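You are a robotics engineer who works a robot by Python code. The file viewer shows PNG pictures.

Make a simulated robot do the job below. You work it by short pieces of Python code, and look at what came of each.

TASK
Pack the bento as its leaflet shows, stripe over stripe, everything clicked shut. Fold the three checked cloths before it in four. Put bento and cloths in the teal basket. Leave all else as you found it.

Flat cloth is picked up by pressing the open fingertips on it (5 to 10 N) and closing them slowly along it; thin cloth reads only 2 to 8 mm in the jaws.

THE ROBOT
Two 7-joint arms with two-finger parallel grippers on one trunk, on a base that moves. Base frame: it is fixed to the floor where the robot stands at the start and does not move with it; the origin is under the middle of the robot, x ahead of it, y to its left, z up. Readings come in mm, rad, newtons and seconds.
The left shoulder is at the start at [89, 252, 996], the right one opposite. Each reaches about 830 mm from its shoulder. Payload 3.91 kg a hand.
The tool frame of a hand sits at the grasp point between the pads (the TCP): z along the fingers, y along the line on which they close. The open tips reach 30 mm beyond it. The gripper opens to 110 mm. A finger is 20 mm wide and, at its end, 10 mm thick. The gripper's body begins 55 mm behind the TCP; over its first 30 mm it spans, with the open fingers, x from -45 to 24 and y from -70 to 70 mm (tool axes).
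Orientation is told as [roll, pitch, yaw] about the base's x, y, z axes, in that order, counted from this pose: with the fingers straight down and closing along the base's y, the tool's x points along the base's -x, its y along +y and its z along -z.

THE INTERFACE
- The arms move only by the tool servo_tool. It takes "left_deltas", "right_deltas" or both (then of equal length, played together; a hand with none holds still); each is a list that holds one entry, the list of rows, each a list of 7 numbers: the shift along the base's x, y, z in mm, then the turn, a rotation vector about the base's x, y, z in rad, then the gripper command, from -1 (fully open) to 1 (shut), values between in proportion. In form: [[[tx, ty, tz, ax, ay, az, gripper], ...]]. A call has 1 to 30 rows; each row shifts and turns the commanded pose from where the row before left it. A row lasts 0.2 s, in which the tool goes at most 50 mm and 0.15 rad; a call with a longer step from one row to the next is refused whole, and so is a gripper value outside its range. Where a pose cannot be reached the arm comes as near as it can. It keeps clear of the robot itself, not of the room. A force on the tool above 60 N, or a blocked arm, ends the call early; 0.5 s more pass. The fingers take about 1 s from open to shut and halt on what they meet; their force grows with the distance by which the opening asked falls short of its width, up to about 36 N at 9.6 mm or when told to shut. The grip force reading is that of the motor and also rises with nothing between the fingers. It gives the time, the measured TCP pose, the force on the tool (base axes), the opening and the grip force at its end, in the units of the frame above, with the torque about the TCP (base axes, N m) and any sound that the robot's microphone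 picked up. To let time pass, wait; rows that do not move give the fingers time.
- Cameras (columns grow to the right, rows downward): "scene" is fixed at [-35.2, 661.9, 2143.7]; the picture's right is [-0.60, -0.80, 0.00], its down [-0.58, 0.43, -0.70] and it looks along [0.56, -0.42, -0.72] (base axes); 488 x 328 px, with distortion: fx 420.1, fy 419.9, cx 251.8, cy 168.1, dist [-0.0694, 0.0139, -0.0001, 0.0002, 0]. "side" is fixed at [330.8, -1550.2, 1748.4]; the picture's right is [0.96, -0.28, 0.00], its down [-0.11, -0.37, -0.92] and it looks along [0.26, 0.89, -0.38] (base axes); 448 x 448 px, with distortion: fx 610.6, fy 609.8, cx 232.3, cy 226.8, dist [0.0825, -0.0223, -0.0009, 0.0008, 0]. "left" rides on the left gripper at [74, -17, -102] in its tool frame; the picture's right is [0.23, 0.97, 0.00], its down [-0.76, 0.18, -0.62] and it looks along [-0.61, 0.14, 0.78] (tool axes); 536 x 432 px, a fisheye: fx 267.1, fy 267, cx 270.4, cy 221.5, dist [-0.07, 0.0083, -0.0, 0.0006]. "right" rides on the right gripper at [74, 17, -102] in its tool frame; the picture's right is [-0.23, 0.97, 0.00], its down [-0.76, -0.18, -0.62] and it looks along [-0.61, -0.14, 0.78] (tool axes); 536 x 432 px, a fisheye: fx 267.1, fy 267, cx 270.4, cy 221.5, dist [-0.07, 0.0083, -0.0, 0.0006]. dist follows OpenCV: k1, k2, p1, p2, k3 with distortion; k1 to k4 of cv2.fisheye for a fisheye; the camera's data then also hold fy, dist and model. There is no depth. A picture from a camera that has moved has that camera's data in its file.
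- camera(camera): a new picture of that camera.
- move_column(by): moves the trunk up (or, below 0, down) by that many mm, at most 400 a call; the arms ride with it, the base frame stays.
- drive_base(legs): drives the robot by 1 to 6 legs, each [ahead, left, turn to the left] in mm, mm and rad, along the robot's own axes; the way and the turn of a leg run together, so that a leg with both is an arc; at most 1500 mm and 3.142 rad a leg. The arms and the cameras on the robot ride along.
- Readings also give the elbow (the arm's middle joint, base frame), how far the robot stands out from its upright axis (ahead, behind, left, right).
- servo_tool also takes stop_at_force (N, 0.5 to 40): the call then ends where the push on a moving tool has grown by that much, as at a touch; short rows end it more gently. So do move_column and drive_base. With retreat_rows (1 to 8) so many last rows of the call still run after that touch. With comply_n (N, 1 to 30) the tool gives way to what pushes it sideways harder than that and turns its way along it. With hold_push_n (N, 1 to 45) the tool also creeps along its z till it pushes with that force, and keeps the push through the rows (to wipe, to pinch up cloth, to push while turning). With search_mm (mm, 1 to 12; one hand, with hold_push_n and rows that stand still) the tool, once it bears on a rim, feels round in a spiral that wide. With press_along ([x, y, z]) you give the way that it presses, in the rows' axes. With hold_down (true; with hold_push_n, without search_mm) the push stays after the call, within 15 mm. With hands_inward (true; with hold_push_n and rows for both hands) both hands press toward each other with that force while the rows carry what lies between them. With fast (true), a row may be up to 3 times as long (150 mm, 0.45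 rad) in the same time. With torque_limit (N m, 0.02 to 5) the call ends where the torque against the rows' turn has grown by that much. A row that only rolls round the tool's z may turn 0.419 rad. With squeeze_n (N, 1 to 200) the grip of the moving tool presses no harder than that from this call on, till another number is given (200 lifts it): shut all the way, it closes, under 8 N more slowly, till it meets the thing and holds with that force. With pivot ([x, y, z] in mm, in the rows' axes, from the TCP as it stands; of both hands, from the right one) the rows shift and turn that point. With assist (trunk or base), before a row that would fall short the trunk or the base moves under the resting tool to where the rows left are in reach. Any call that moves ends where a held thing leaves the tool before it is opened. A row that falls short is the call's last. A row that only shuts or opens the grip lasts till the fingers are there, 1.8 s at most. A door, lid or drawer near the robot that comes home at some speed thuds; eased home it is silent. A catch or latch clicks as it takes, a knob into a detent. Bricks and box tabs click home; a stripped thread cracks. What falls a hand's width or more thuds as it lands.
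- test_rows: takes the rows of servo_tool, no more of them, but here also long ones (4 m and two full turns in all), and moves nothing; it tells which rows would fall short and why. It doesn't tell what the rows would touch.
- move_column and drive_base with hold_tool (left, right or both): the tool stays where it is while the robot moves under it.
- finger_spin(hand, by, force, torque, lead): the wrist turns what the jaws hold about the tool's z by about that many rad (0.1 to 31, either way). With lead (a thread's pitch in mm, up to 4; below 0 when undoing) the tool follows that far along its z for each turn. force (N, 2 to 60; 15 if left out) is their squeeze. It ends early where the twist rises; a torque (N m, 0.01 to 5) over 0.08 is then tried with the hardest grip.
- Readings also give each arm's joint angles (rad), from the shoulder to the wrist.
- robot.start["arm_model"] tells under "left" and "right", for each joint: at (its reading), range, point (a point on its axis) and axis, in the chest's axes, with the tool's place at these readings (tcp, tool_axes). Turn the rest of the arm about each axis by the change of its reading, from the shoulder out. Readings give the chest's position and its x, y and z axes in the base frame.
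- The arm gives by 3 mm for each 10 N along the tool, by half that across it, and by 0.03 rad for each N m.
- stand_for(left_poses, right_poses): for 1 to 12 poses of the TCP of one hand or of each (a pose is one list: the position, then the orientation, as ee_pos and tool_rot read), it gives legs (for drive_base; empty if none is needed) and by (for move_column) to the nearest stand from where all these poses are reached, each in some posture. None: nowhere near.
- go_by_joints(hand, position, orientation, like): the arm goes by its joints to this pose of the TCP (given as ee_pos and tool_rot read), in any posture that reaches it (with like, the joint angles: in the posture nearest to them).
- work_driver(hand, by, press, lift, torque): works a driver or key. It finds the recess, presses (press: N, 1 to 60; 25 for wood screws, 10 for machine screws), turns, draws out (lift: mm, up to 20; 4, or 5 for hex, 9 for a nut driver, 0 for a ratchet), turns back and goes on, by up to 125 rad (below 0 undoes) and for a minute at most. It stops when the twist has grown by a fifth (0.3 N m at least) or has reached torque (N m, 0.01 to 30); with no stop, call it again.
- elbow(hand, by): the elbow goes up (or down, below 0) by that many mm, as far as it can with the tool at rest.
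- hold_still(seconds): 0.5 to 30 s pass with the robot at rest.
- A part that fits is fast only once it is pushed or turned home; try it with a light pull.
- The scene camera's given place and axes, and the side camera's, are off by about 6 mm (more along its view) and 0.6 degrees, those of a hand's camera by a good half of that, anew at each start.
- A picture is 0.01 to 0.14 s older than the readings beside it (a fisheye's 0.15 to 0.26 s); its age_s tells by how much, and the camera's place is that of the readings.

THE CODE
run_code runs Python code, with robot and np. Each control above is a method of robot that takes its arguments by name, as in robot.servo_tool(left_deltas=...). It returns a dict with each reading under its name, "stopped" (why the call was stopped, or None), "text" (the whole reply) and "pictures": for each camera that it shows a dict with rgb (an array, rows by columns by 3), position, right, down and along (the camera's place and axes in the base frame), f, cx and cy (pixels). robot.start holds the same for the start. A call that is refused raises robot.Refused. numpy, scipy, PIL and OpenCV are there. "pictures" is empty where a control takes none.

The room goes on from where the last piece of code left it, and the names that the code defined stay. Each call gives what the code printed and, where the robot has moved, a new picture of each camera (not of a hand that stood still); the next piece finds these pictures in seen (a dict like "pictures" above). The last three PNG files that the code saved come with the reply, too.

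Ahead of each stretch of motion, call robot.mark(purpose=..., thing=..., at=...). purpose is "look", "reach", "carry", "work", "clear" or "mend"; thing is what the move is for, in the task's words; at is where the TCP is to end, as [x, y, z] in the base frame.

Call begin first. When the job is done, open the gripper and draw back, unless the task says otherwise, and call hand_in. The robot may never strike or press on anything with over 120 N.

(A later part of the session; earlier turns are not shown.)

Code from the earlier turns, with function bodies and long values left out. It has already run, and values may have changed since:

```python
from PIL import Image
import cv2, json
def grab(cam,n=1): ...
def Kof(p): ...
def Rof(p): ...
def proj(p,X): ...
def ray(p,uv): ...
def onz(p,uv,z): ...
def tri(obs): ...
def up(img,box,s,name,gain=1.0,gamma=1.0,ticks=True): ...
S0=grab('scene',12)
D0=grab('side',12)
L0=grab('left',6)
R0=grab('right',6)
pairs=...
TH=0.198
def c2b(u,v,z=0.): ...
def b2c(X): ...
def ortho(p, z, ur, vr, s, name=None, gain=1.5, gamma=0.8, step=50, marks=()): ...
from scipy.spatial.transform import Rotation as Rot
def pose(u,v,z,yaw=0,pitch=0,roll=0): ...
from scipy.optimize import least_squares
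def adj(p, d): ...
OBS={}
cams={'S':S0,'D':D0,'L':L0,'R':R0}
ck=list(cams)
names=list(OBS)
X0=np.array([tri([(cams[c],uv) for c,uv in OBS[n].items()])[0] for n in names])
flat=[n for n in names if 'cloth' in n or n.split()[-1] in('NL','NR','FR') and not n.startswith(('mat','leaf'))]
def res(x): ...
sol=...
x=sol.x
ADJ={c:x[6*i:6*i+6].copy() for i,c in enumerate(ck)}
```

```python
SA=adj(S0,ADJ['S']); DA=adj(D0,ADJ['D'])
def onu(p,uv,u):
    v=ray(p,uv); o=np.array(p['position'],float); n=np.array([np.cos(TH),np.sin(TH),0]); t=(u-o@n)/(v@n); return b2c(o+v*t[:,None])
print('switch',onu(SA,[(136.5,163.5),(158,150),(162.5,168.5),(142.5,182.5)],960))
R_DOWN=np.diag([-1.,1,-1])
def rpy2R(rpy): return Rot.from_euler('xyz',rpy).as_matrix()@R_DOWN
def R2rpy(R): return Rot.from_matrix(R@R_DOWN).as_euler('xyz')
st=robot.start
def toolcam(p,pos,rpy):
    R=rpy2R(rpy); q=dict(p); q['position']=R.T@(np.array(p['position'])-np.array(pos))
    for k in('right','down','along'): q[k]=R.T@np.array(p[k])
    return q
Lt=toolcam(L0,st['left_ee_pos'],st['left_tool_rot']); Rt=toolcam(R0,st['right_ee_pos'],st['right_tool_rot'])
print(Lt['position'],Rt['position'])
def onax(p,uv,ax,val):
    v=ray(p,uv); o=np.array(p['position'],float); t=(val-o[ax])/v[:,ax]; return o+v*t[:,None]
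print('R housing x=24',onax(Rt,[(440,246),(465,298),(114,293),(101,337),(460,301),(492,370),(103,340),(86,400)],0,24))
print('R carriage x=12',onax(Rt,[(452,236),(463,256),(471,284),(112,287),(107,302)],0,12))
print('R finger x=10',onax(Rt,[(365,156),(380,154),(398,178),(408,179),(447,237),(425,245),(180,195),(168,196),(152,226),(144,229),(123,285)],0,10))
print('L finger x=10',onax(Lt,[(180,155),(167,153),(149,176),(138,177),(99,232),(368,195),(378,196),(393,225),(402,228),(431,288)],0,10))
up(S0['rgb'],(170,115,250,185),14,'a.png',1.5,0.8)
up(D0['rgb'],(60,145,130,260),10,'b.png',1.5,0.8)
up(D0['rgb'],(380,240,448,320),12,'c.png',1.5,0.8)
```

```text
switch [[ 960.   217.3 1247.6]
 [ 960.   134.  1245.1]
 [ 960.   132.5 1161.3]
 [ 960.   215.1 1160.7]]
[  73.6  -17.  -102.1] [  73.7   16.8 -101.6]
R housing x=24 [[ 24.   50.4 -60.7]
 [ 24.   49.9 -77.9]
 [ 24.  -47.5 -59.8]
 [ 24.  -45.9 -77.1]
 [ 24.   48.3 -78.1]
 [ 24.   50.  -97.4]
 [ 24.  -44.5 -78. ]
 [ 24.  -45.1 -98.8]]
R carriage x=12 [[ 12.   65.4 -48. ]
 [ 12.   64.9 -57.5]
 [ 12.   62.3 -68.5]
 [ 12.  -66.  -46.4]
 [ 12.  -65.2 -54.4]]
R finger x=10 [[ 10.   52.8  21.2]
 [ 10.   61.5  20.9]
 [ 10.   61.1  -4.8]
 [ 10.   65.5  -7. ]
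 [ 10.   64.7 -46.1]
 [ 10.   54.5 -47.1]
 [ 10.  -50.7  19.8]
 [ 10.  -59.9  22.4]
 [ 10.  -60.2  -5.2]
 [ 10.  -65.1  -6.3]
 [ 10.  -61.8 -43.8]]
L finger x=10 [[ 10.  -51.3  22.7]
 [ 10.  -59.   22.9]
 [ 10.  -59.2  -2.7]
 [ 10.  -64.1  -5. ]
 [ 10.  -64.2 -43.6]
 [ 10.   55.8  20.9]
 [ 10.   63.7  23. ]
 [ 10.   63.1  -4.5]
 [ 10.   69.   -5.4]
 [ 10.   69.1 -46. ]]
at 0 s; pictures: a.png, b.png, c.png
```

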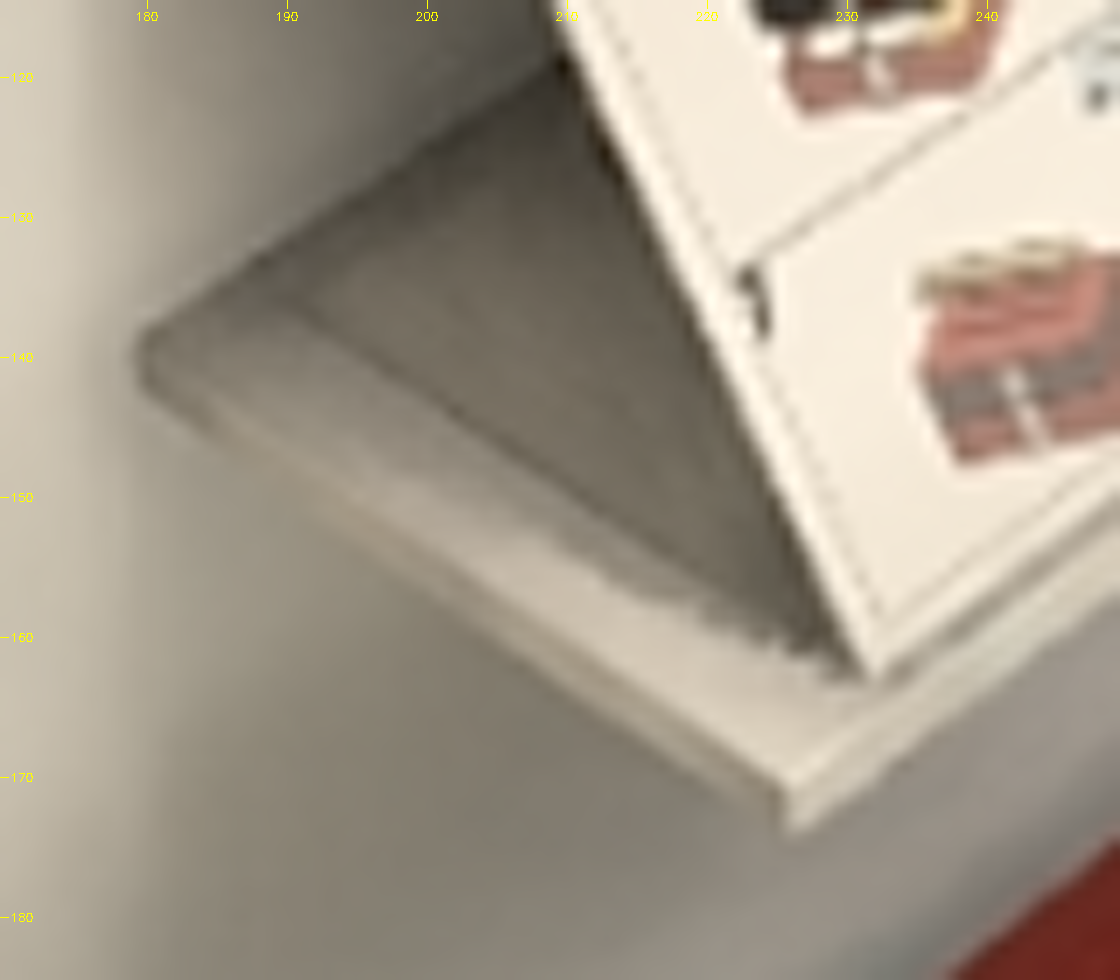

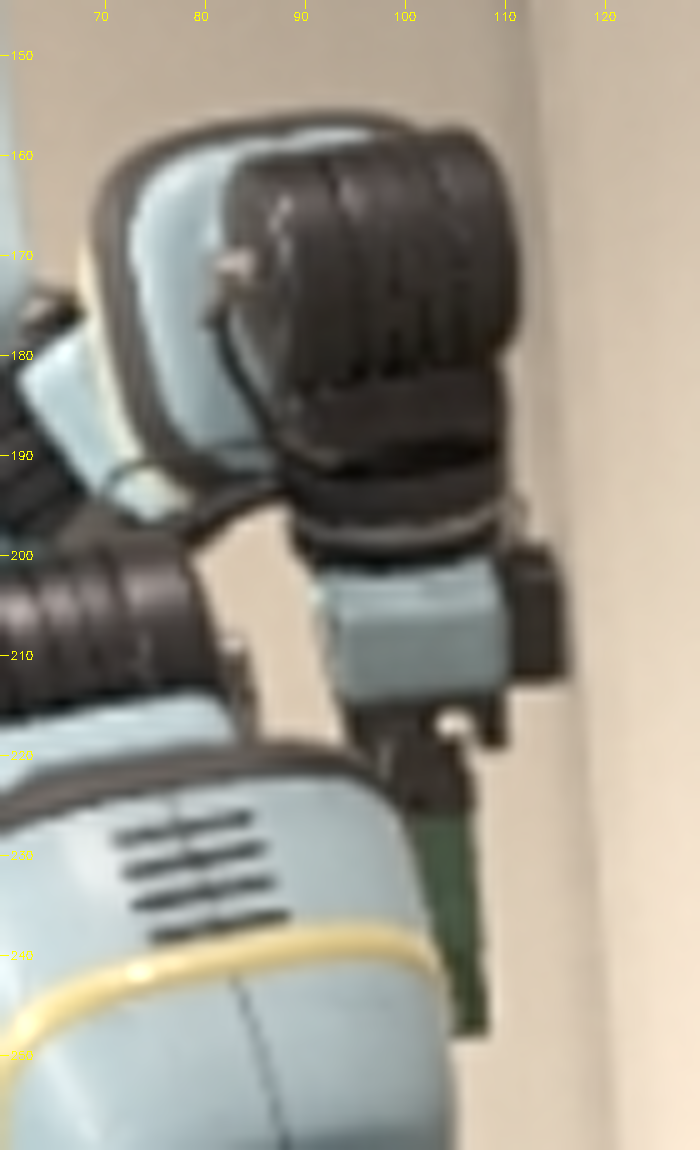

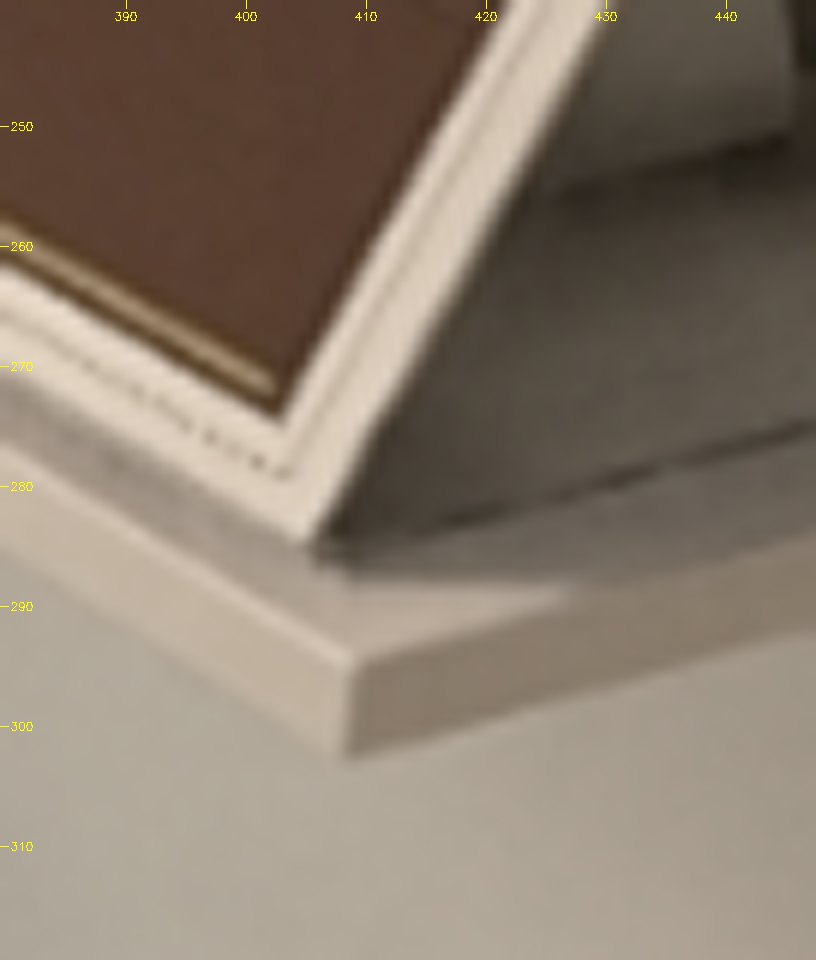

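```python
AM=robot.start['arm_model']
def fk(side,q,chest):
    m=AM[side]; R=np.eye(3); t=np.zeros(3); pts=[]; axs=[]
    for i in range(7):
        p=np.array(m['point'][i]); a=np.array(m['axis'][i]); a=a/np.linalg.norm(a)
        pts.append(R@p+t); axs.append(R@a)
        Ri=Rot.from_rotvec(a*(q[i]-m['at'][i])).as_matrix()
        t=R@(p-Ri@p)+t; R=R@Ri
    cp,cR=chest
    T=np.array(m['tool_axes']).T
    return cR@(R@np.array(m['tcp'])+t)+cp, cR@R@T, np.array(pts)@cR.T+cp, np.array(axs)@cR.T
def chest_of(r): return np.array(r['chest position']),np.array(r['chest axes']).T
ch0=chest_of(st)
for s in('left','right'):
    p,R,pts,axs=fk(s,st[s+'_joint angles'],ch0); print(s,p,R2rpy(R).round(3).tolist()); print(pts)
    print('links',np.linalg.norm(np.diff(pts,axis=0),axis=1))
    q=np.array(st[s+'_joint angles']); 
    for q4 in (0.035,0.3,0.6,1.0): 
        q[3]=q4; pts=fk(s,q,ch0)[2]; print(q4,np.linalg.norm(pts[5]-pts[1]).round(0),end='; ')
    print()
def rect(p,corners,W,H,name,gain=1.4):
    TL,TR,BL=[np.array(c) for c in corners]
    a,b=np.meshgrid(np.linspace(0,1,W),np.linspace(0,1,H))
    X=TL+a[...,None]*(TR-TL)+b[...,None]*(BL-TL)
    uv=proj(p,X.reshape(-1,3)).reshape(H,W,2).astype(np.float32)
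    im=cv2.remap(p['rgb'].astype(np.float32),uv[...,0],uv[...,1],cv2.INTER_LANCZOS4)
    Image.fromarray(np.clip(im*gain,0,255).astype(np.uint8)).save(name); return im
XX=dict(zip(names,x[25:].reshape(-1,3)))
S1=adj(grab('scene',25),ADJ['S']); D1=adj(grab('side',25),ADJ['D'])
def sharpen(p):
    q=dict(p); a=p['rgb']; q['rgb']=a+1.2*(a-cv2.GaussianBlur(a,(0,0),0.9)); return q
rect(sharpen(S1),[XX['leaf TL'],XX['leaf TR'],XX['leaf BL']],1400,1000,'a.png');rect(sharpen(D1),[XX['leaf TL'],XX['leaf TR'],XX['leaf BL']],1400,1000,'b.png');
```

```text
left [ 436.2  179.8 1041.1] [-0.006, -0.006, -0.001]
[[  88.6  182.1  995.8]
 [  88.6  252.1  995.8]
 [ 162.7  315.  1018.5]
 [ 349.1  440.3 1087.3]
 [ 393.8  365.  1141.1]
 [ 435.   181.  1231.1]
 [ 435.3  180.7 1176. ]]
links [ 70.   99.8 234.9 102.8 209.   55.1]
0.035 641.0; 0.3 642.0; 0.6 629.0; 1.0 591.0; 
right [ 337.9 -142.2 1034.3] [-0.006, -0.007, -0.003]
[[  88.6 -181.9  995.8]
 [  88.6 -251.9  995.8]
 [ 170.4 -305.9 1014.8]
 [ 370.5 -411.  1078.6]
 [ 377.1 -325.8 1135.7]
 [ 336.6 -141.  1224.3]
 [ 337.  -141.4 1169.3]]
links [ 70.   99.9 234.9 102.7 208.9  55. ]
0.035 641.0; 0.3 642.0; 0.6 629.0; 1.0 591.0;
at 0 s; pictures: a.png, b.png
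```

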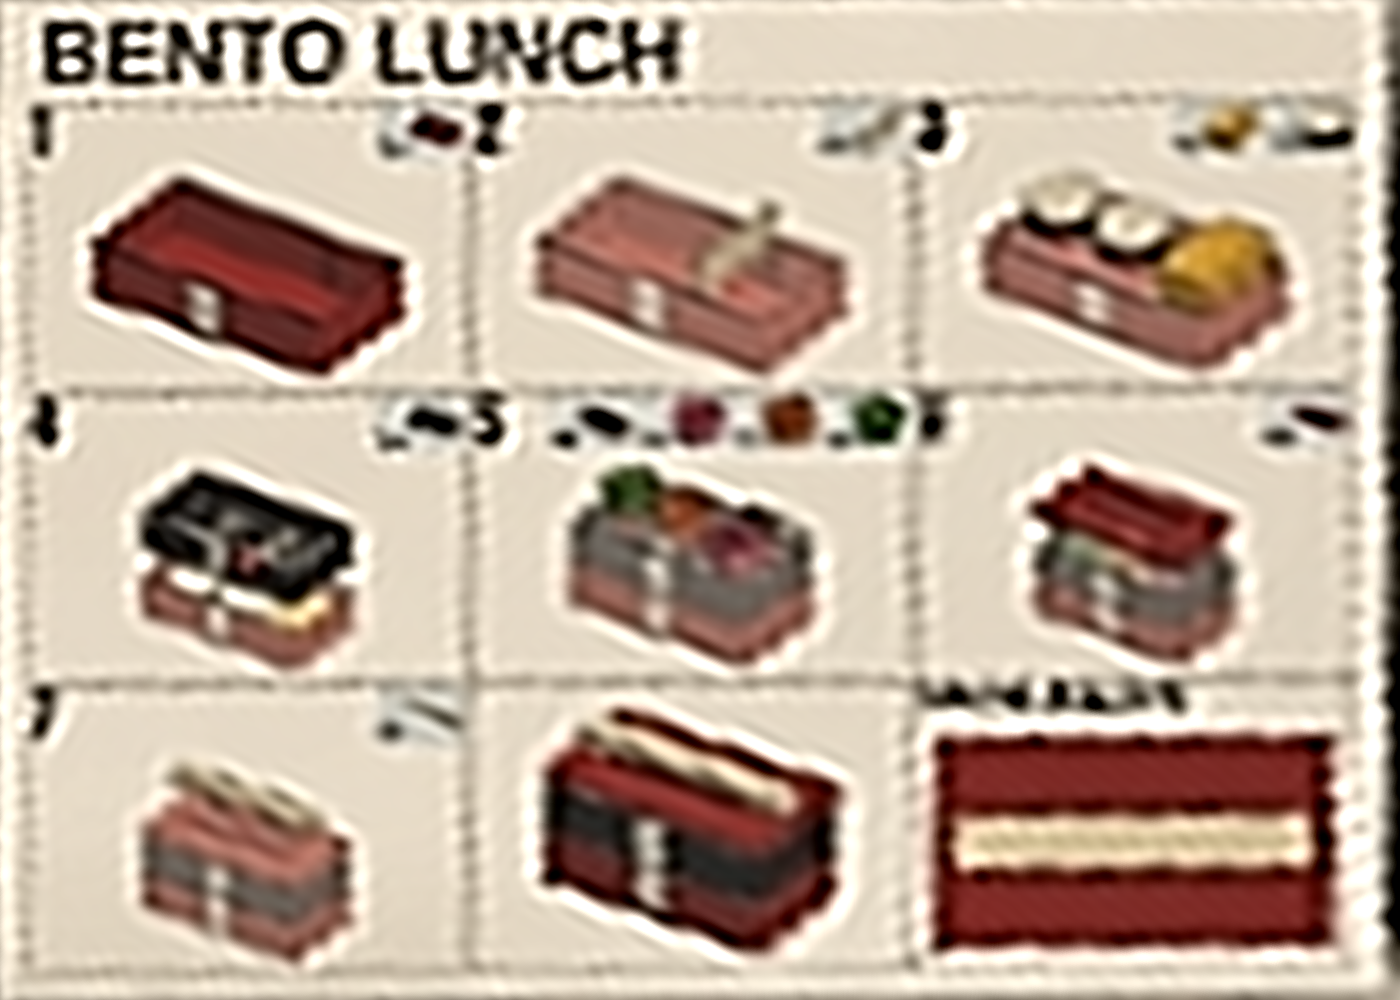

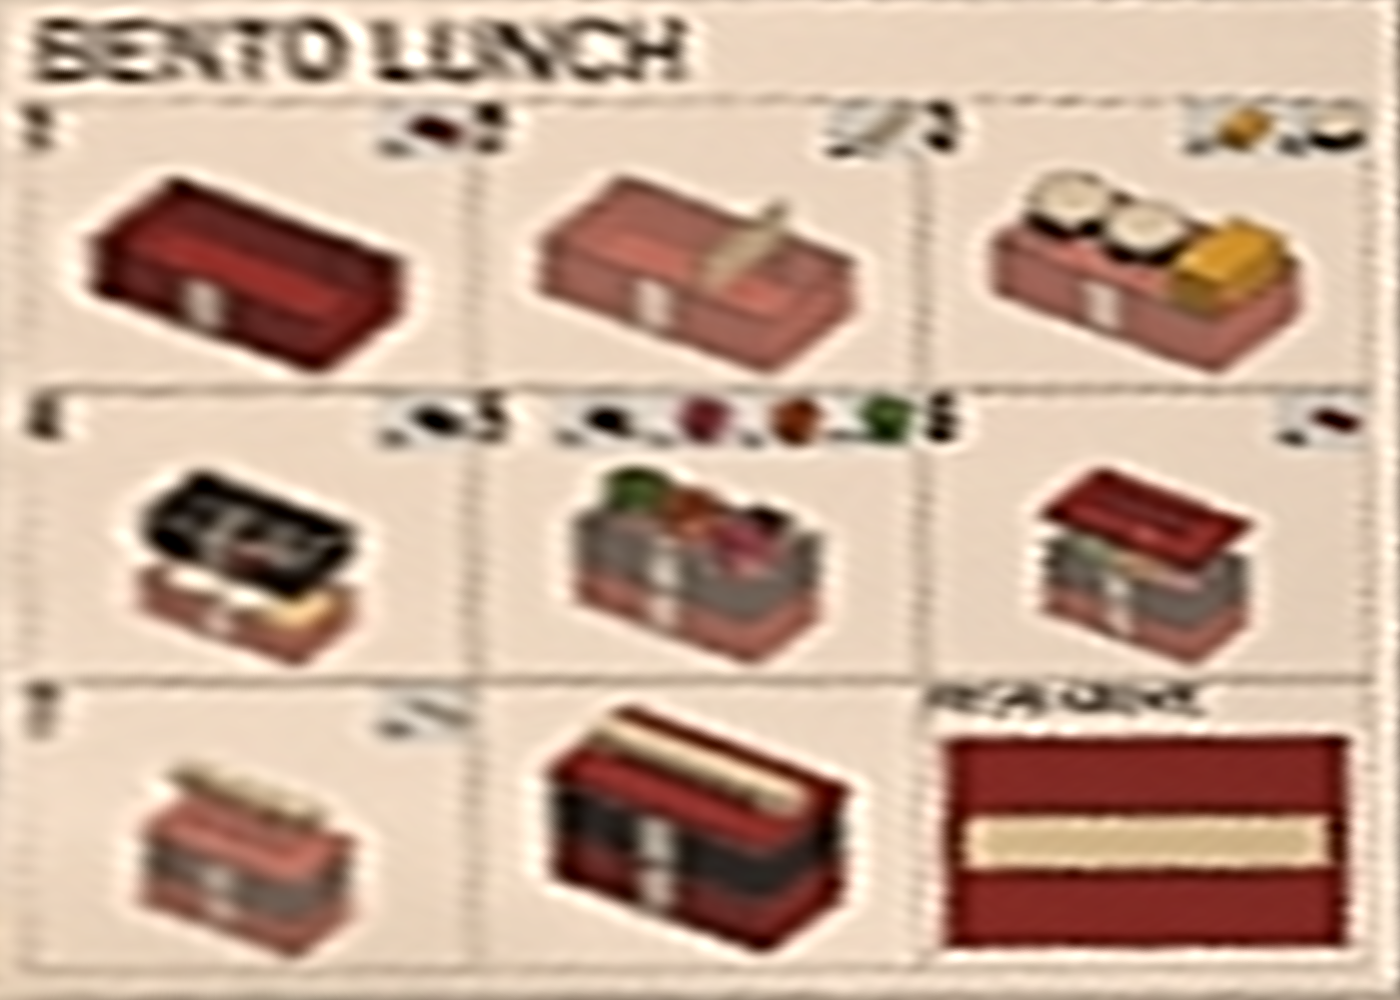

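```python
CUR=dict(robot.start)
def upd(r):
    for k,v in r.items():
        if k not in('pictures','text'): CUR[k]=v
    return r
def leg_to(u,v,head):
    x0,y0,h0=base_pose(); T=c2b(u,v)[:2]-np.array([x0,y0]); th=TH+head-h0
    loc=np.array([[np.cos(h0),np.sin(h0)],[-np.sin(h0),np.cos(h0)]])@T
    if abs(th)<1e-4: return [float(loc[0]),float(loc[1]),0.]
    V=np.array([[np.sin(th)/th,-(1-np.cos(th))/th],[(1-np.cos(th))/th,np.sin(th)/th]])
    a=np.linalg.solve(V,loc); return [float(a[0]),float(a[1]),float(th)]
def base_pose(): return CUR['robot x, y, heading']
def brief(r,sides=('left','right')):
    print('t',r.get('time_s'),'stopped:',r.get('stopped'))
    for s in sides:
        if s+'_ee_pos' not in r: continue
        R=Rot.from_euler('z',-TH).as_matrix()@rpy2R(r[s+'_tool_rot'])
        F=b2c(r[s+'_force'])
        print(' ',s,'uvz',b2c(r[s+'_ee_pos']),'rpy_c',np.degrees(R2rpy(R)),'F_uvz',F,'T',np.round(b2c(r[s+'_ft_torque']),2).tolist(),'open',r[s+'_opening'],'gf',r[s+'_grip_force'],'q',np.round(r[s+'_joint angles'],2).tolist(),'elb',b2c(r[s+'_elbow']))
    ex=[l for l in r['text'].split('\n') if not l.startswith(('left_','right_','time_s','trunk travel','robot x','stands out','chest'))]
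    if ex: print('  |',' | '.join(ex))
lg=leg_to(225,180,0.15); print(lg)
robot.mark(purpose='reach',thing='bento bottom tier',at=list(map(float,c2b(895,205,850))))
r=upd(robot.drive_base(legs=[lg])); print(r['text']); brief(r); print(b2c(list(base_pose()[:2])+[0]),base_pose()[2]-TH)
```

```text
[220.35966347151825, 183.15712931003557, 0.35]
time_s: 6.7
left_ee_pos: [528.4, 509.9, 1041.0]
left_tool_rot: [-0.007, -0.007, 0.325]
left_force: [-0.1, 0.1, 0.2]
left_ft_torque: [-0.02, -0.02, 0.0]
left_opening: 110.0
left_grip_force: 0.1
left_joint angles: [2.496, 0.682, -1.189, 1.887, -1.141, 2.009, -1.794]
left_elbow: [363.0, 729.0, 1087.0]
right_ee_pos: [537.5, 173.2, 1034.1]
right_tool_rot: [-0.005, -0.005, 0.319]
right_force: [0.1, 0.0, -0.2]
right_ft_torque: [0.0, 0.03, 0.02]
right_opening: 110.0
right_grip_force: 0.0
right_joint angles: [2.428, 0.572, -0.988, 2.161, 2.169, -2.016, 1.787]
right_elbow: [654.1, -71.0, 1078.1]
trunk travel left (down, up): [-255.0, 260.0]
robot x, y, heading: [173.1, 199.4, 0.326]
stands out: [480.0, 320.0, 510.0, 490.0]
chest position: [240.5, 223.4, 1007.4]
chest axes: [[0.7671, 0.258, -0.5873], [-0.3188, 0.9478, 0.0], [0.5566, 0.1872, 0.8094]]
stops so far: 1
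stopped in leg 1: the robot was blocked (the scanner: something stands in the base's way); the commanded pose is now the measured one
t 6.7 stopped: stopped in leg 1: the robot was blocked (the scanner: something stands in the base's way); the commanded pose is now the measured one
  left uvz [ 618.4  396.  1041. ] rpy_c [-0.4 -0.4  7.3] F_uvz [-0.1  0.1  0.2] T [-0.02, -0.02, 0.0] open 110.0 gf 0.1 q [2.5, 0.68, -1.19, 1.89, -1.14, 2.01, -1.79] elb [ 499.3  643.4 1087. ]
  right uvz [ 561.1   64.1 1034.1] rpy_c [-0.3 -0.3  6.9] F_uvz [ 0.1 -0.  -0.2] T [0.01, 0.03, 0.02] open 110.0 gf 0.0 q [2.43, 0.57, -0.99, 2.16, 2.17, -2.02, 1.79] elb [ 627.4 -198.3 1078.1]
  | stops so far: 1 | stopped in leg 1: the robot was blocked (the scanner: something stands in the base's way); the commanded pose is now the measured one
[208.9 161.5   0. ] 0.128
at 7 s; pictures: scene, right, left, side
```

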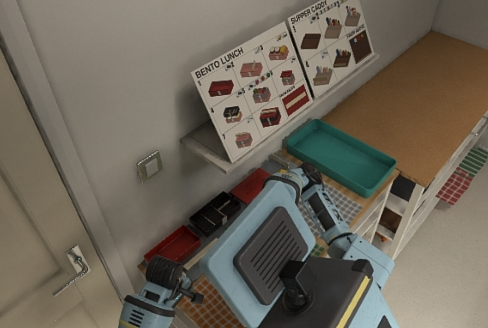

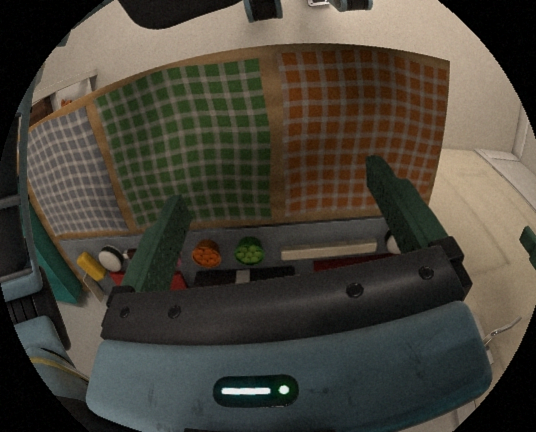

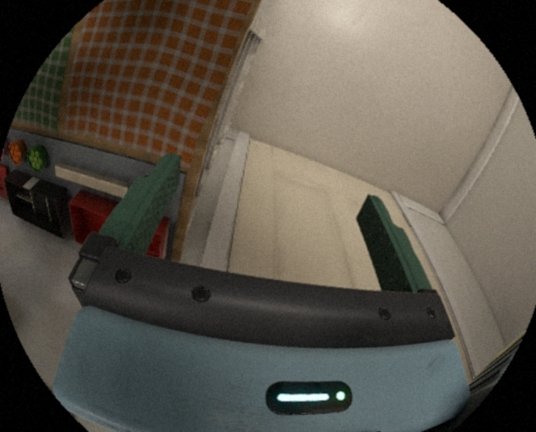

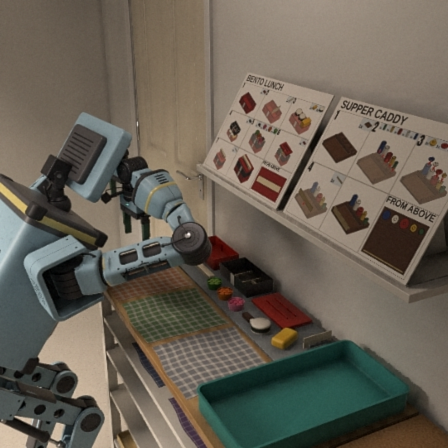

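```python
from scipy.spatial.transform import Slerp
from scipy.ndimage import gaussian_filter1d
RZ=Rot.from_euler('z',TH).as_matrix()
def ori(yaw=0,tf=0,ts=0):
    return RZ@Rot.from_euler('y',-tf,degrees=True).as_matrix()@Rot.from_euler('x',ts,degrees=True).as_matrix()@Rot.from_euler('z',yaw,degrees=True).as_matrix()@R_DOWN
def W(u,v,z,yaw=0,tf=0,ts=0,op=None,off=0):
    # off: the given point lies this far beyond the TCP along the fingers (30 = finger tips)
    R=ori(yaw,tf,ts); return (c2b(u,v,z)-R[:,2]*off,R,op)
def now(side): return np.array(CUR[side+'_ee_pos'],float),rpy2R(CUR[side+'_tool_rot'])
GR={'left':110.,'right':110.}
def g_of(op): return float(np.clip(1-2*op/110.,-1,1))
def plan(side,wps,v=35,w=0.13,n=None,blend=18,start=None,ease=True):
    p0,R0=start if start is not None else now(side)
    P=[p0];Rs=[R0];G=[GR[side]]
    for p,R,op in wps: P.append(np.array(p,float));Rs.append(R);G.append(G[-1] if op is None else op)
    P=np.array(P); rr=Rot.from_matrix(np.array(Rs))
    seg=np.maximum(np.maximum(np.linalg.norm(np.diff(P,axis=0),axis=1)/v,(rr[1:]*rr[:-1].inv()).magnitude()/w),0.05)
    s=np.r_[0,np.cumsum(seg)]; T=s[-1]
    ss=np.linspace(0,T,600); PP=np.stack([np.interp(ss,s,P[:,i]) for i in range(3)],1); GG=np.interp(ss,s,G)
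    Q=Slerp(s,rr)(np.clip(ss,0,T)).as_quat()
    for i in range(1,len(Q)):
        if Q[i]@Q[i-1]<0: Q[i]*=-1
    if len(wps)>1 and blend>0:
        sg=max(blend/v/(T/600),1e-3); m=min(int(4*sg)+1,599)
        def sm(A):
            B=np.r_[2*A[0]-A[m:0:-1],A,2*A[-1]-A[-2:-m-2:-1]]; return gaussian_filter1d(B,sg,axis=0,mode='nearest')[m:-m]
        PP=sm(PP); Q=sm(Q); PP[-1]=P[-1]; Q[-1]=Q[-1]/np.linalg.norm(Q[-1])
    if n is None: n=max(1,int(np.ceil(T+(1.5 if ease and T>1 else 0))))
    if ease and n>=4:
        sp=np.ones(n); sp[0]=0.45; sp[-1]=0.3; sp[-2]=0.7
    else: sp=np.ones(n)
    f=np.cumsum(sp)/sp.sum(); idx=np.round(f*599).astype(int)
    rows=[];pp=p0;Rp=Rot.from_matrix(R0);poses=[]
    for k in idx:
        Rk=Rot.from_quat(Q[k]) if k<599 else rr[-1]
        rows.append([float(a) for a in np.r_[PP[k]-pp,(Rk*Rp.inv()).as_rotvec(),g_of(GG[k])]]); pp=PP[k];Rp=Rk;poses.append((pp,Rk.as_matrix()))
    return rows,G[-1],poses
def longrows(side,wps,start=None):
    p,R=start if start is not None else now(side); rows=[]
    for p2,R2,op in wps:
        rows.append([float(a) for a in np.r_[p2-p,Rot.from_matrix(R2@R.T).as_rotvec(),-1]]); p,R=p2,R2
    return rows
def test(side,wps):
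    r=robot.test_rows(**{side+'_deltas':[longrows(side,wps)]}); return r['text']
pre=W(720,150,930,60)
for nm,w in [('red pick 90',[pre,W(800,205,920,90),W(893,205,900,90,4),W(893,205,855,90,4)]),
 ('red pick 90 side tilt',[pre,W(800,205,920,90),W(893,205,900,90,4,15),W(893,205,855,90,4,15)]),
 ('red pick -90',[W(720,150,930,-60),W(800,205,920,-90),W(893,205,900,-90,4),W(893,205,855,-90,4)]),
 ('lid place',[W(720,150,930,-60),W(800,205,960,-90),W(875,205,960,-90),W(875,205,930,-90)]),
 ('lid place +',[W(720,150,930,60),W(800,205,960,90),W(875,205,960,90),W(875,205,930,90)]),
 ('rice1 place',[W(720,150,930,-60),W(795,268,845,-90,0,15),W(875,266,900,-90,0,15),W(875,266,848,-90,0,15)]),
 ('div pick',[W(720,-100,930,0,20),W(895,-425,900,0,25),W(895,-425,850,0,25)]),
 ]:
    print(nm,':',test('right',w))
```

```text
red pick 90 : every row is in reach
red pick 90 side tilt : every row is in reach
red pick -90 : every row is in reach
lid place : every row is in reach
lid place + : every row is in reach
rice1 place : every row is in reach
div pick : every row is in reach
at 7 s; pictures: scene, side
```

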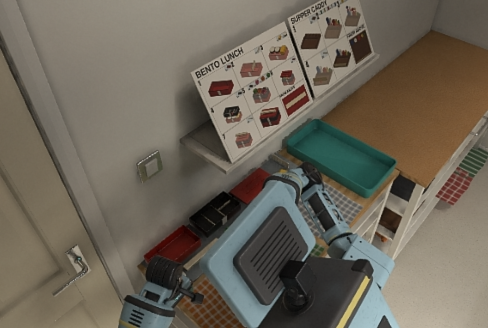

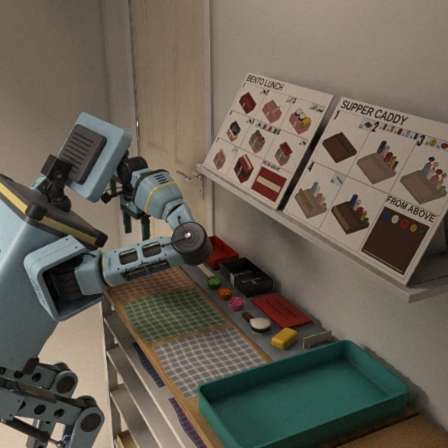

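```python
L1=grab('left',8); R1=grab('right',8)
up(R1['rgb'],(60,200,420,310),4,'a.png',1.9,0.8)
up(L1['rgb'],(0,110,260,290),5.5,'b.png',1.9,0.8)
a=ortho(R1,806,(480,960),(-480,350),1.6,None,1.9);Image.fromarray(a).save('c.png')
```

```text
at 7 s; pictures: a.png, b.png, c.png
```

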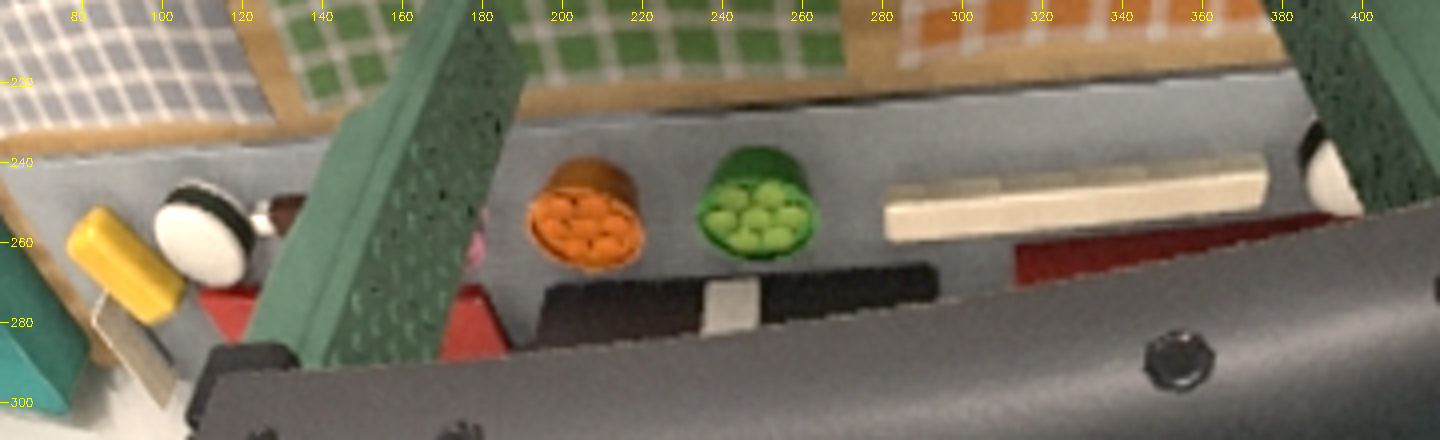

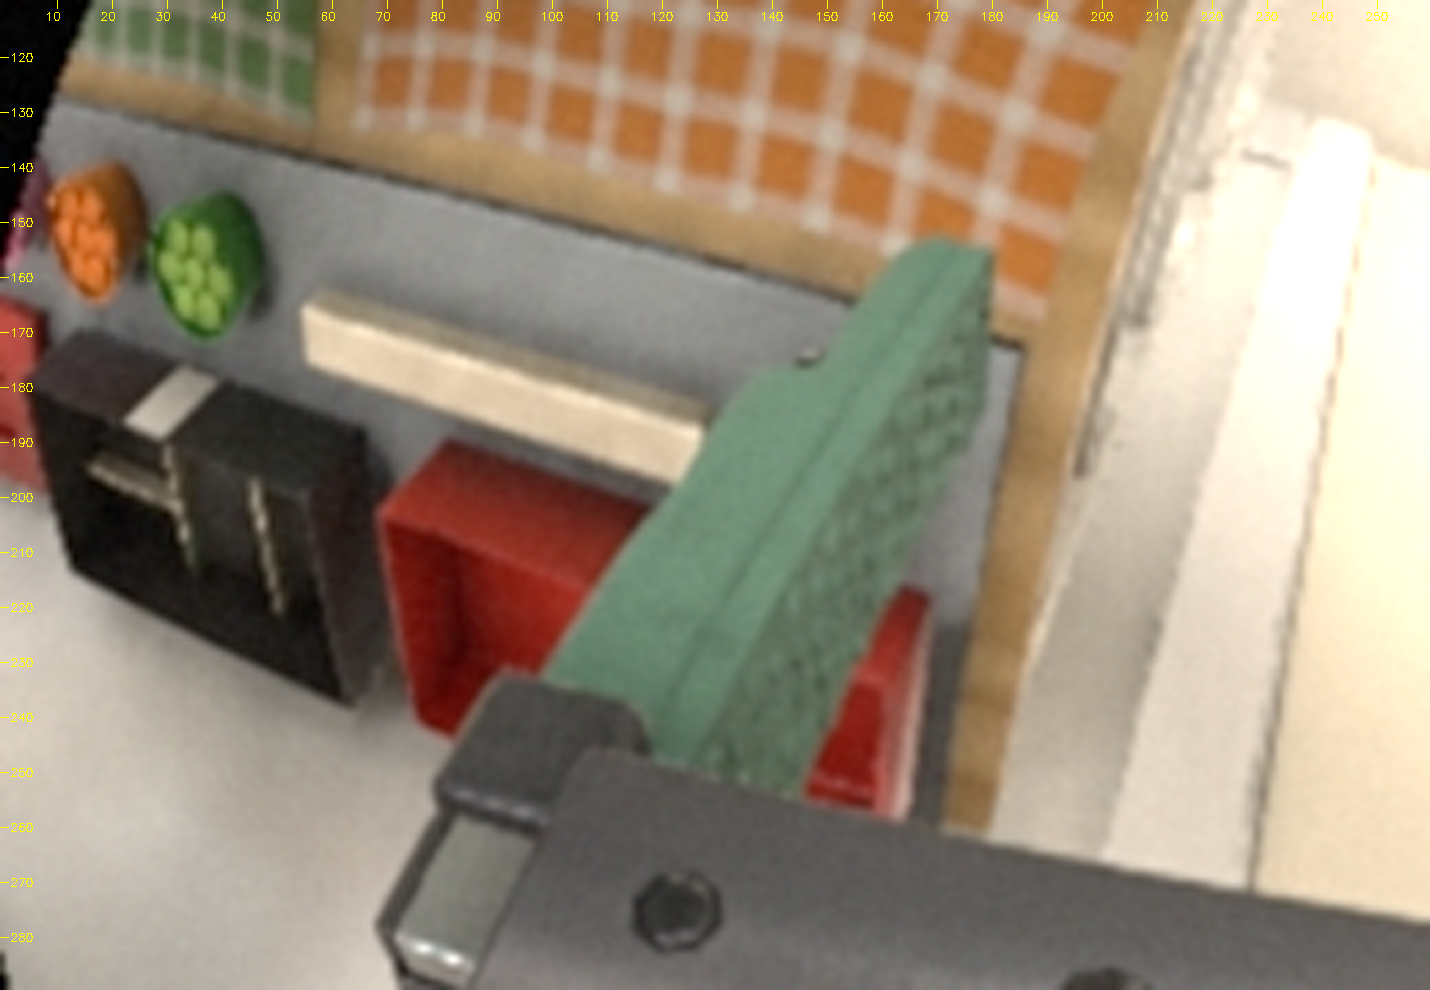

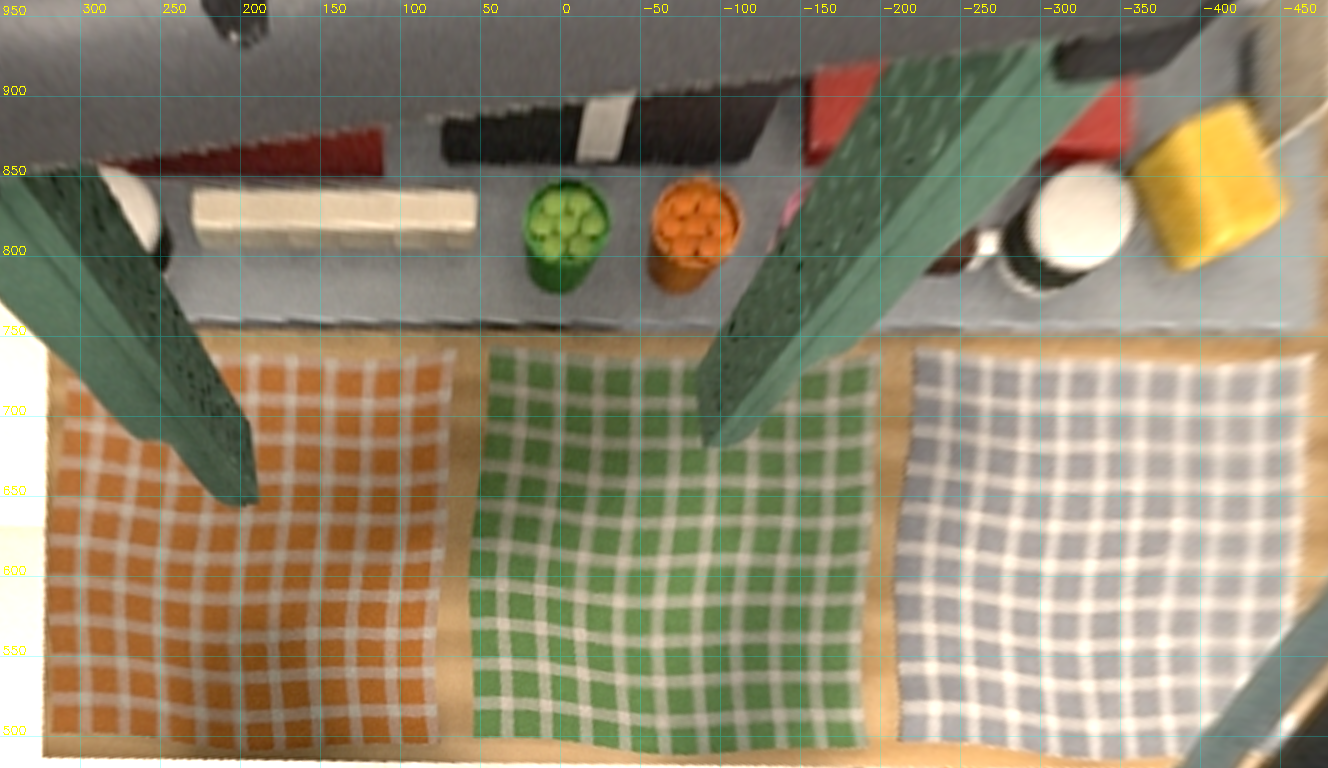

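```python
def vline(obs):
    A=[];b=[]
    for p,uv in obs:
        v=ray(p,uv)[0][:2]; v/=np.linalg.norm(v); n=np.array([-v[1],v[0]]); A.append(n); b.append(n@np.array(p['position'])[:2])
    X=np.linalg.lstsq(np.array(A),np.array(b),rcond=None)[0]; return b2c(np.r_[X,0])
print('shelf back',b2c(onz(SA,[(179.5,139.3),(226,170.7),(205,121.5)],1222)), b2c(onz(DA,[(409,294.5),(405,285.5)],1222)))
up(L1['rgb'],(160,110,280,290),6,'a.png',1.2,1.6)
up(D1['rgb'],(190,0,240,250),5,'b.png',1.3,1.3)
print('frame/wall',vline([(L1,(186,250)),(DA,(213.5,215))]),'frame front',vline([(L1,(203,255)),(DA,(210,215))]))
for k,obs in {'long div end':[(SA,(229.7,199.7)),(L1,(15.5,193.5))],'T':[(SA,(217.7,209.8)),(L1,(32,200.5)),(DA,(251,280))],'left div back':[(SA,(200.5,213.7)),(L1,(50.7,222)),(DA,(251,270.5))],'right div back':[(SA,(210.7,205)),(L1,(35,214)),(DA,(261,276.7))],
 'slot top':[(SA,(157.5,248)),(DA,(221.3,244)),(R0,(491.5,277))],'slot bot':[(SA,(159,251.5)),(DA,(221.5,250.5))]}.items():
    X,e=tri(obs); print(k,b2c(X),e)
```

```text
shelf back [[ 969.3   40.2 1222. ]
 [ 753.6   42.2 1222. ]
 [ 973.   -79.6 1222. ]] [[ 750.4 -878.2 1222. ]
 [ 768.  -848.8 1222. ]]
frame/wall [955.6 335.3   0. ] frame front [958.8 372.2   0. ]
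long div end [ 903.4 -106.7  836.7] [array([-0., -0.]), array([-0. , -0.1])]
T [906.4 -41.4 831. ] [array([ 0.1, -0.2]), array([ 0.5, -0.5]), array([ 0.1, -0.3])]
left div back [941.9  18.9 833.1] [array([ 0.2, -0.2]), array([ 0.7, -1.6]), array([ 0.5, -0.9])]
right div back [944.1 -40.  832.8] [array([ 0.2, -0.3]), array([ 0.6, -0.2]), array([-0.1, -0.2])]
slot top [941.8 236.3 828.2] [array([0.7, 0.8]), array([1. , 3.4]), array([3., 3.])]
slot bot [939.  237.8 815.5] [array([-0. , -0.1]), array([-0.1,  0.1])]
at 7 s; pictures: a.png, b.png
```

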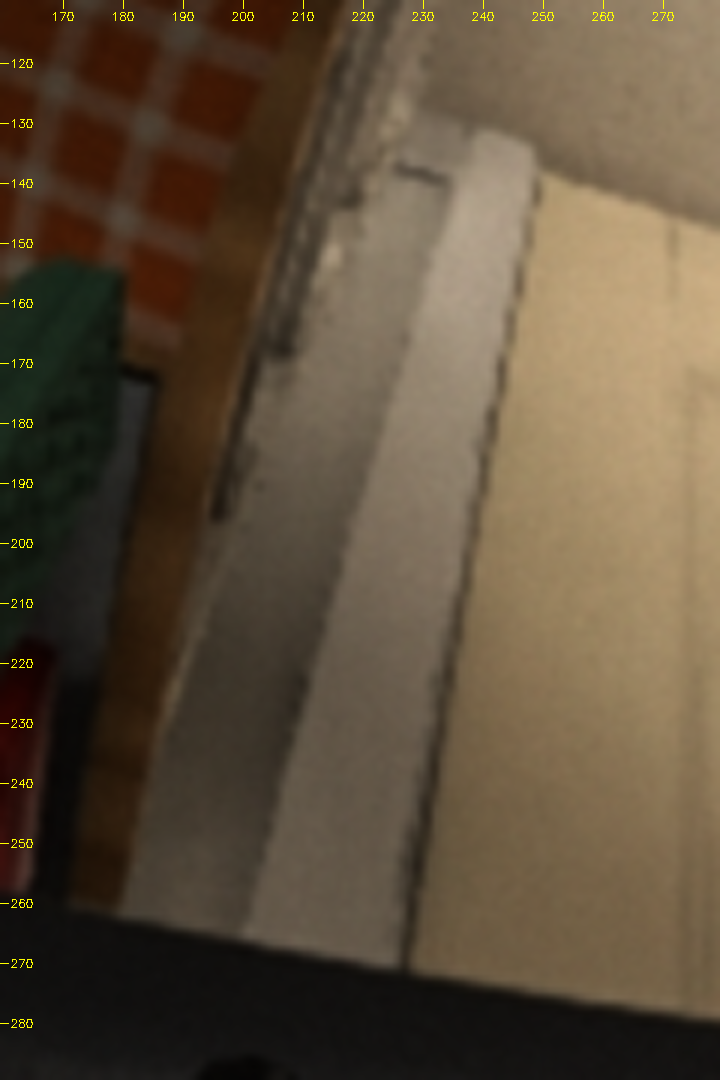

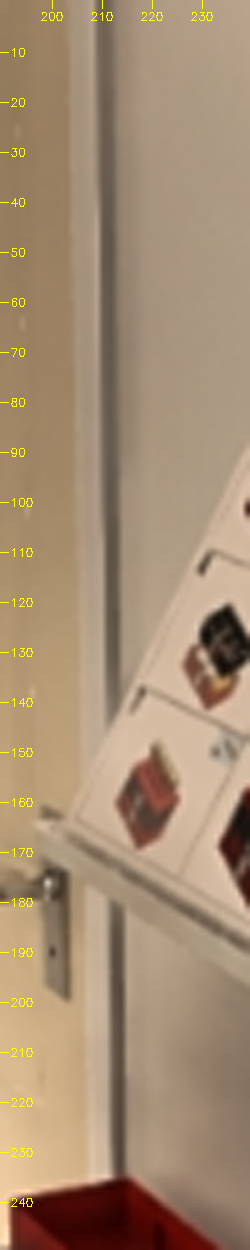

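```python
def go(side,wps,v=35,w=0.13,n=None,blend=18,tail=0,quiet=False,ease=True,**kw):
    rows,g,poses=plan(side,wps,v,w,n,blend,ease=ease)
    rows+= [[0.]*6+[rows[-1][6]]]*tail
    r=None
    nch=int(np.ceil(len(rows)/30)); sz=int(np.ceil(len(rows)/nch))
    for i in range(0,len(rows),sz):
        r=upd(robot.servo_tool(**{side+'_deltas':[rows[i:i+sz]]},**kw))
        if r['stopped']: break
    GR[side]=g
    if not quiet: brief(r,(side,))
    return r
def mark(purpose,thing,wp): robot.mark(purpose=purpose,thing=thing,at=[float(a) for a in wp[0]])
def tip(side='right',off=30):
    p,R=now(side); return b2c(p+R[:,2]*off)
mark('reach','divider',W(895,-424.5,826,0,25,off=30))
wps=[W(690,-190,925,0,15,op=60,off=30),W(872,-424,880,0,25,op=26,off=30)]
print(test('right',wps))
r=go('right',wps,blend=40)
VIEWS={'R0':R0,'R1':R1}
VIEWS['R2']=R2=grab('right',6)
up(R2['rgb'],(130,60,430,300),4.5,'a.png',1.7,0.8)
```

```text
every row is in reach
t 10.8 stopped: None
  right uvz [ 859.4 -424.2  907.2] rpy_c [ -0.1 -24.7   0.1] F_uvz [-1.2  0.5 -0.5] T [-0.06, -0.18, -0.04] open 27.0 gf 0.1 q [2.21, 1.29, -1.3, 1.1, 1.48, -1.4, -0.08] elb [ 485.6 -370.6 1006. ]
  | right joints allow a turn about the tool's z of: [2.967, -2.793] | stops so far: 1
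at 11 s; pictures: scene, right, side, a.png
```

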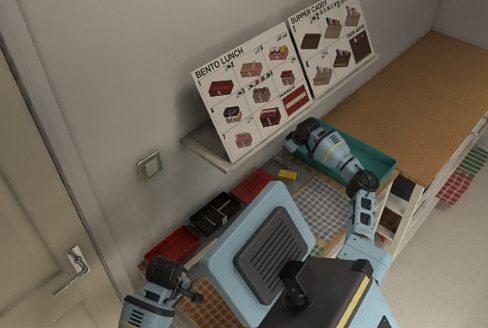

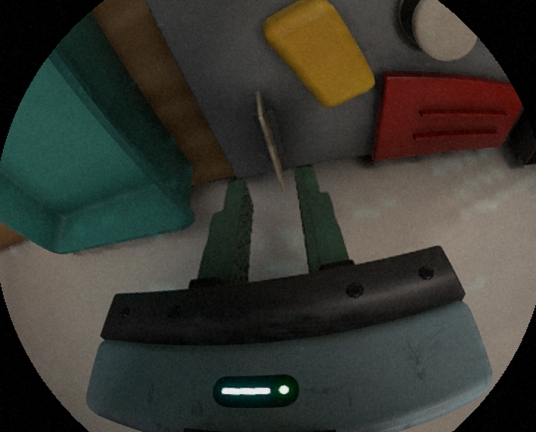

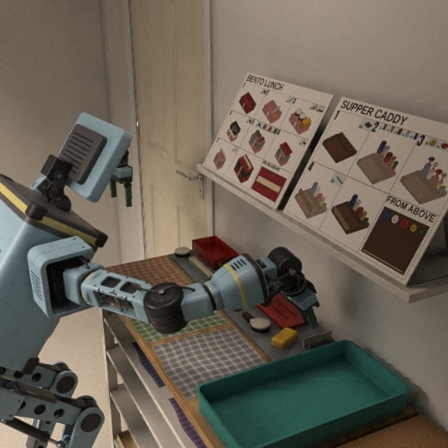

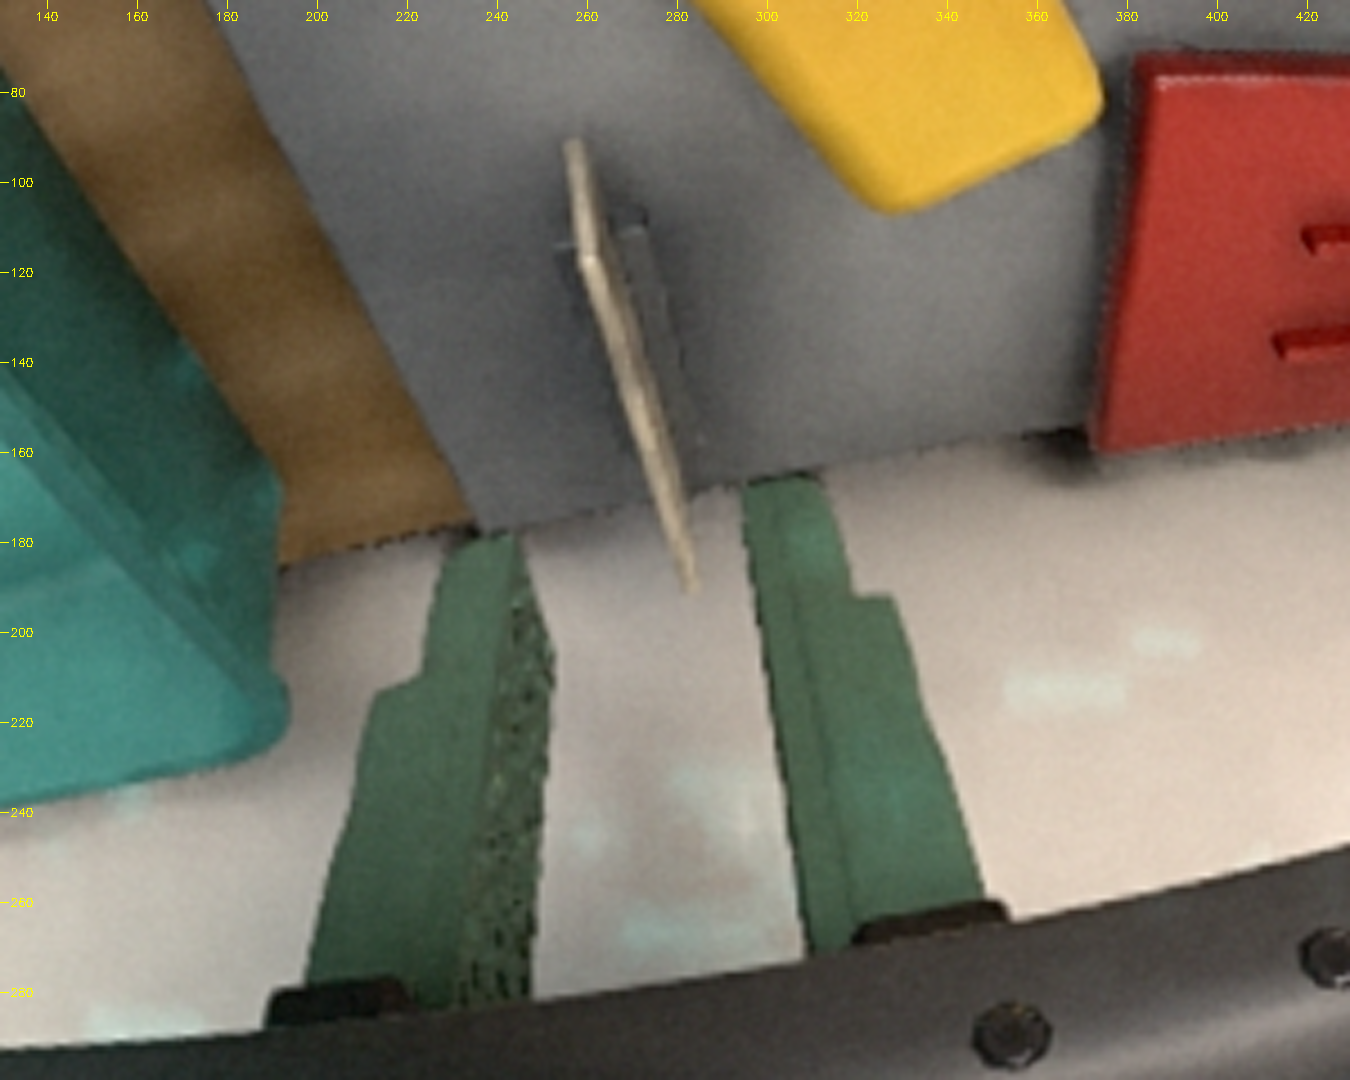

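```python
up(R2['rgb'],(190,150,360,300),8,'a.png',2.2,0.8)
up(R1['rgb'],(110,180,210,300),9,'b.png',1.9,0.8)
up(R1['rgb'],(350,140,470,270),9,'c.png',1.9,0.8)
```

```text
at 11 s; pictures: a.png, b.png, c.png
```

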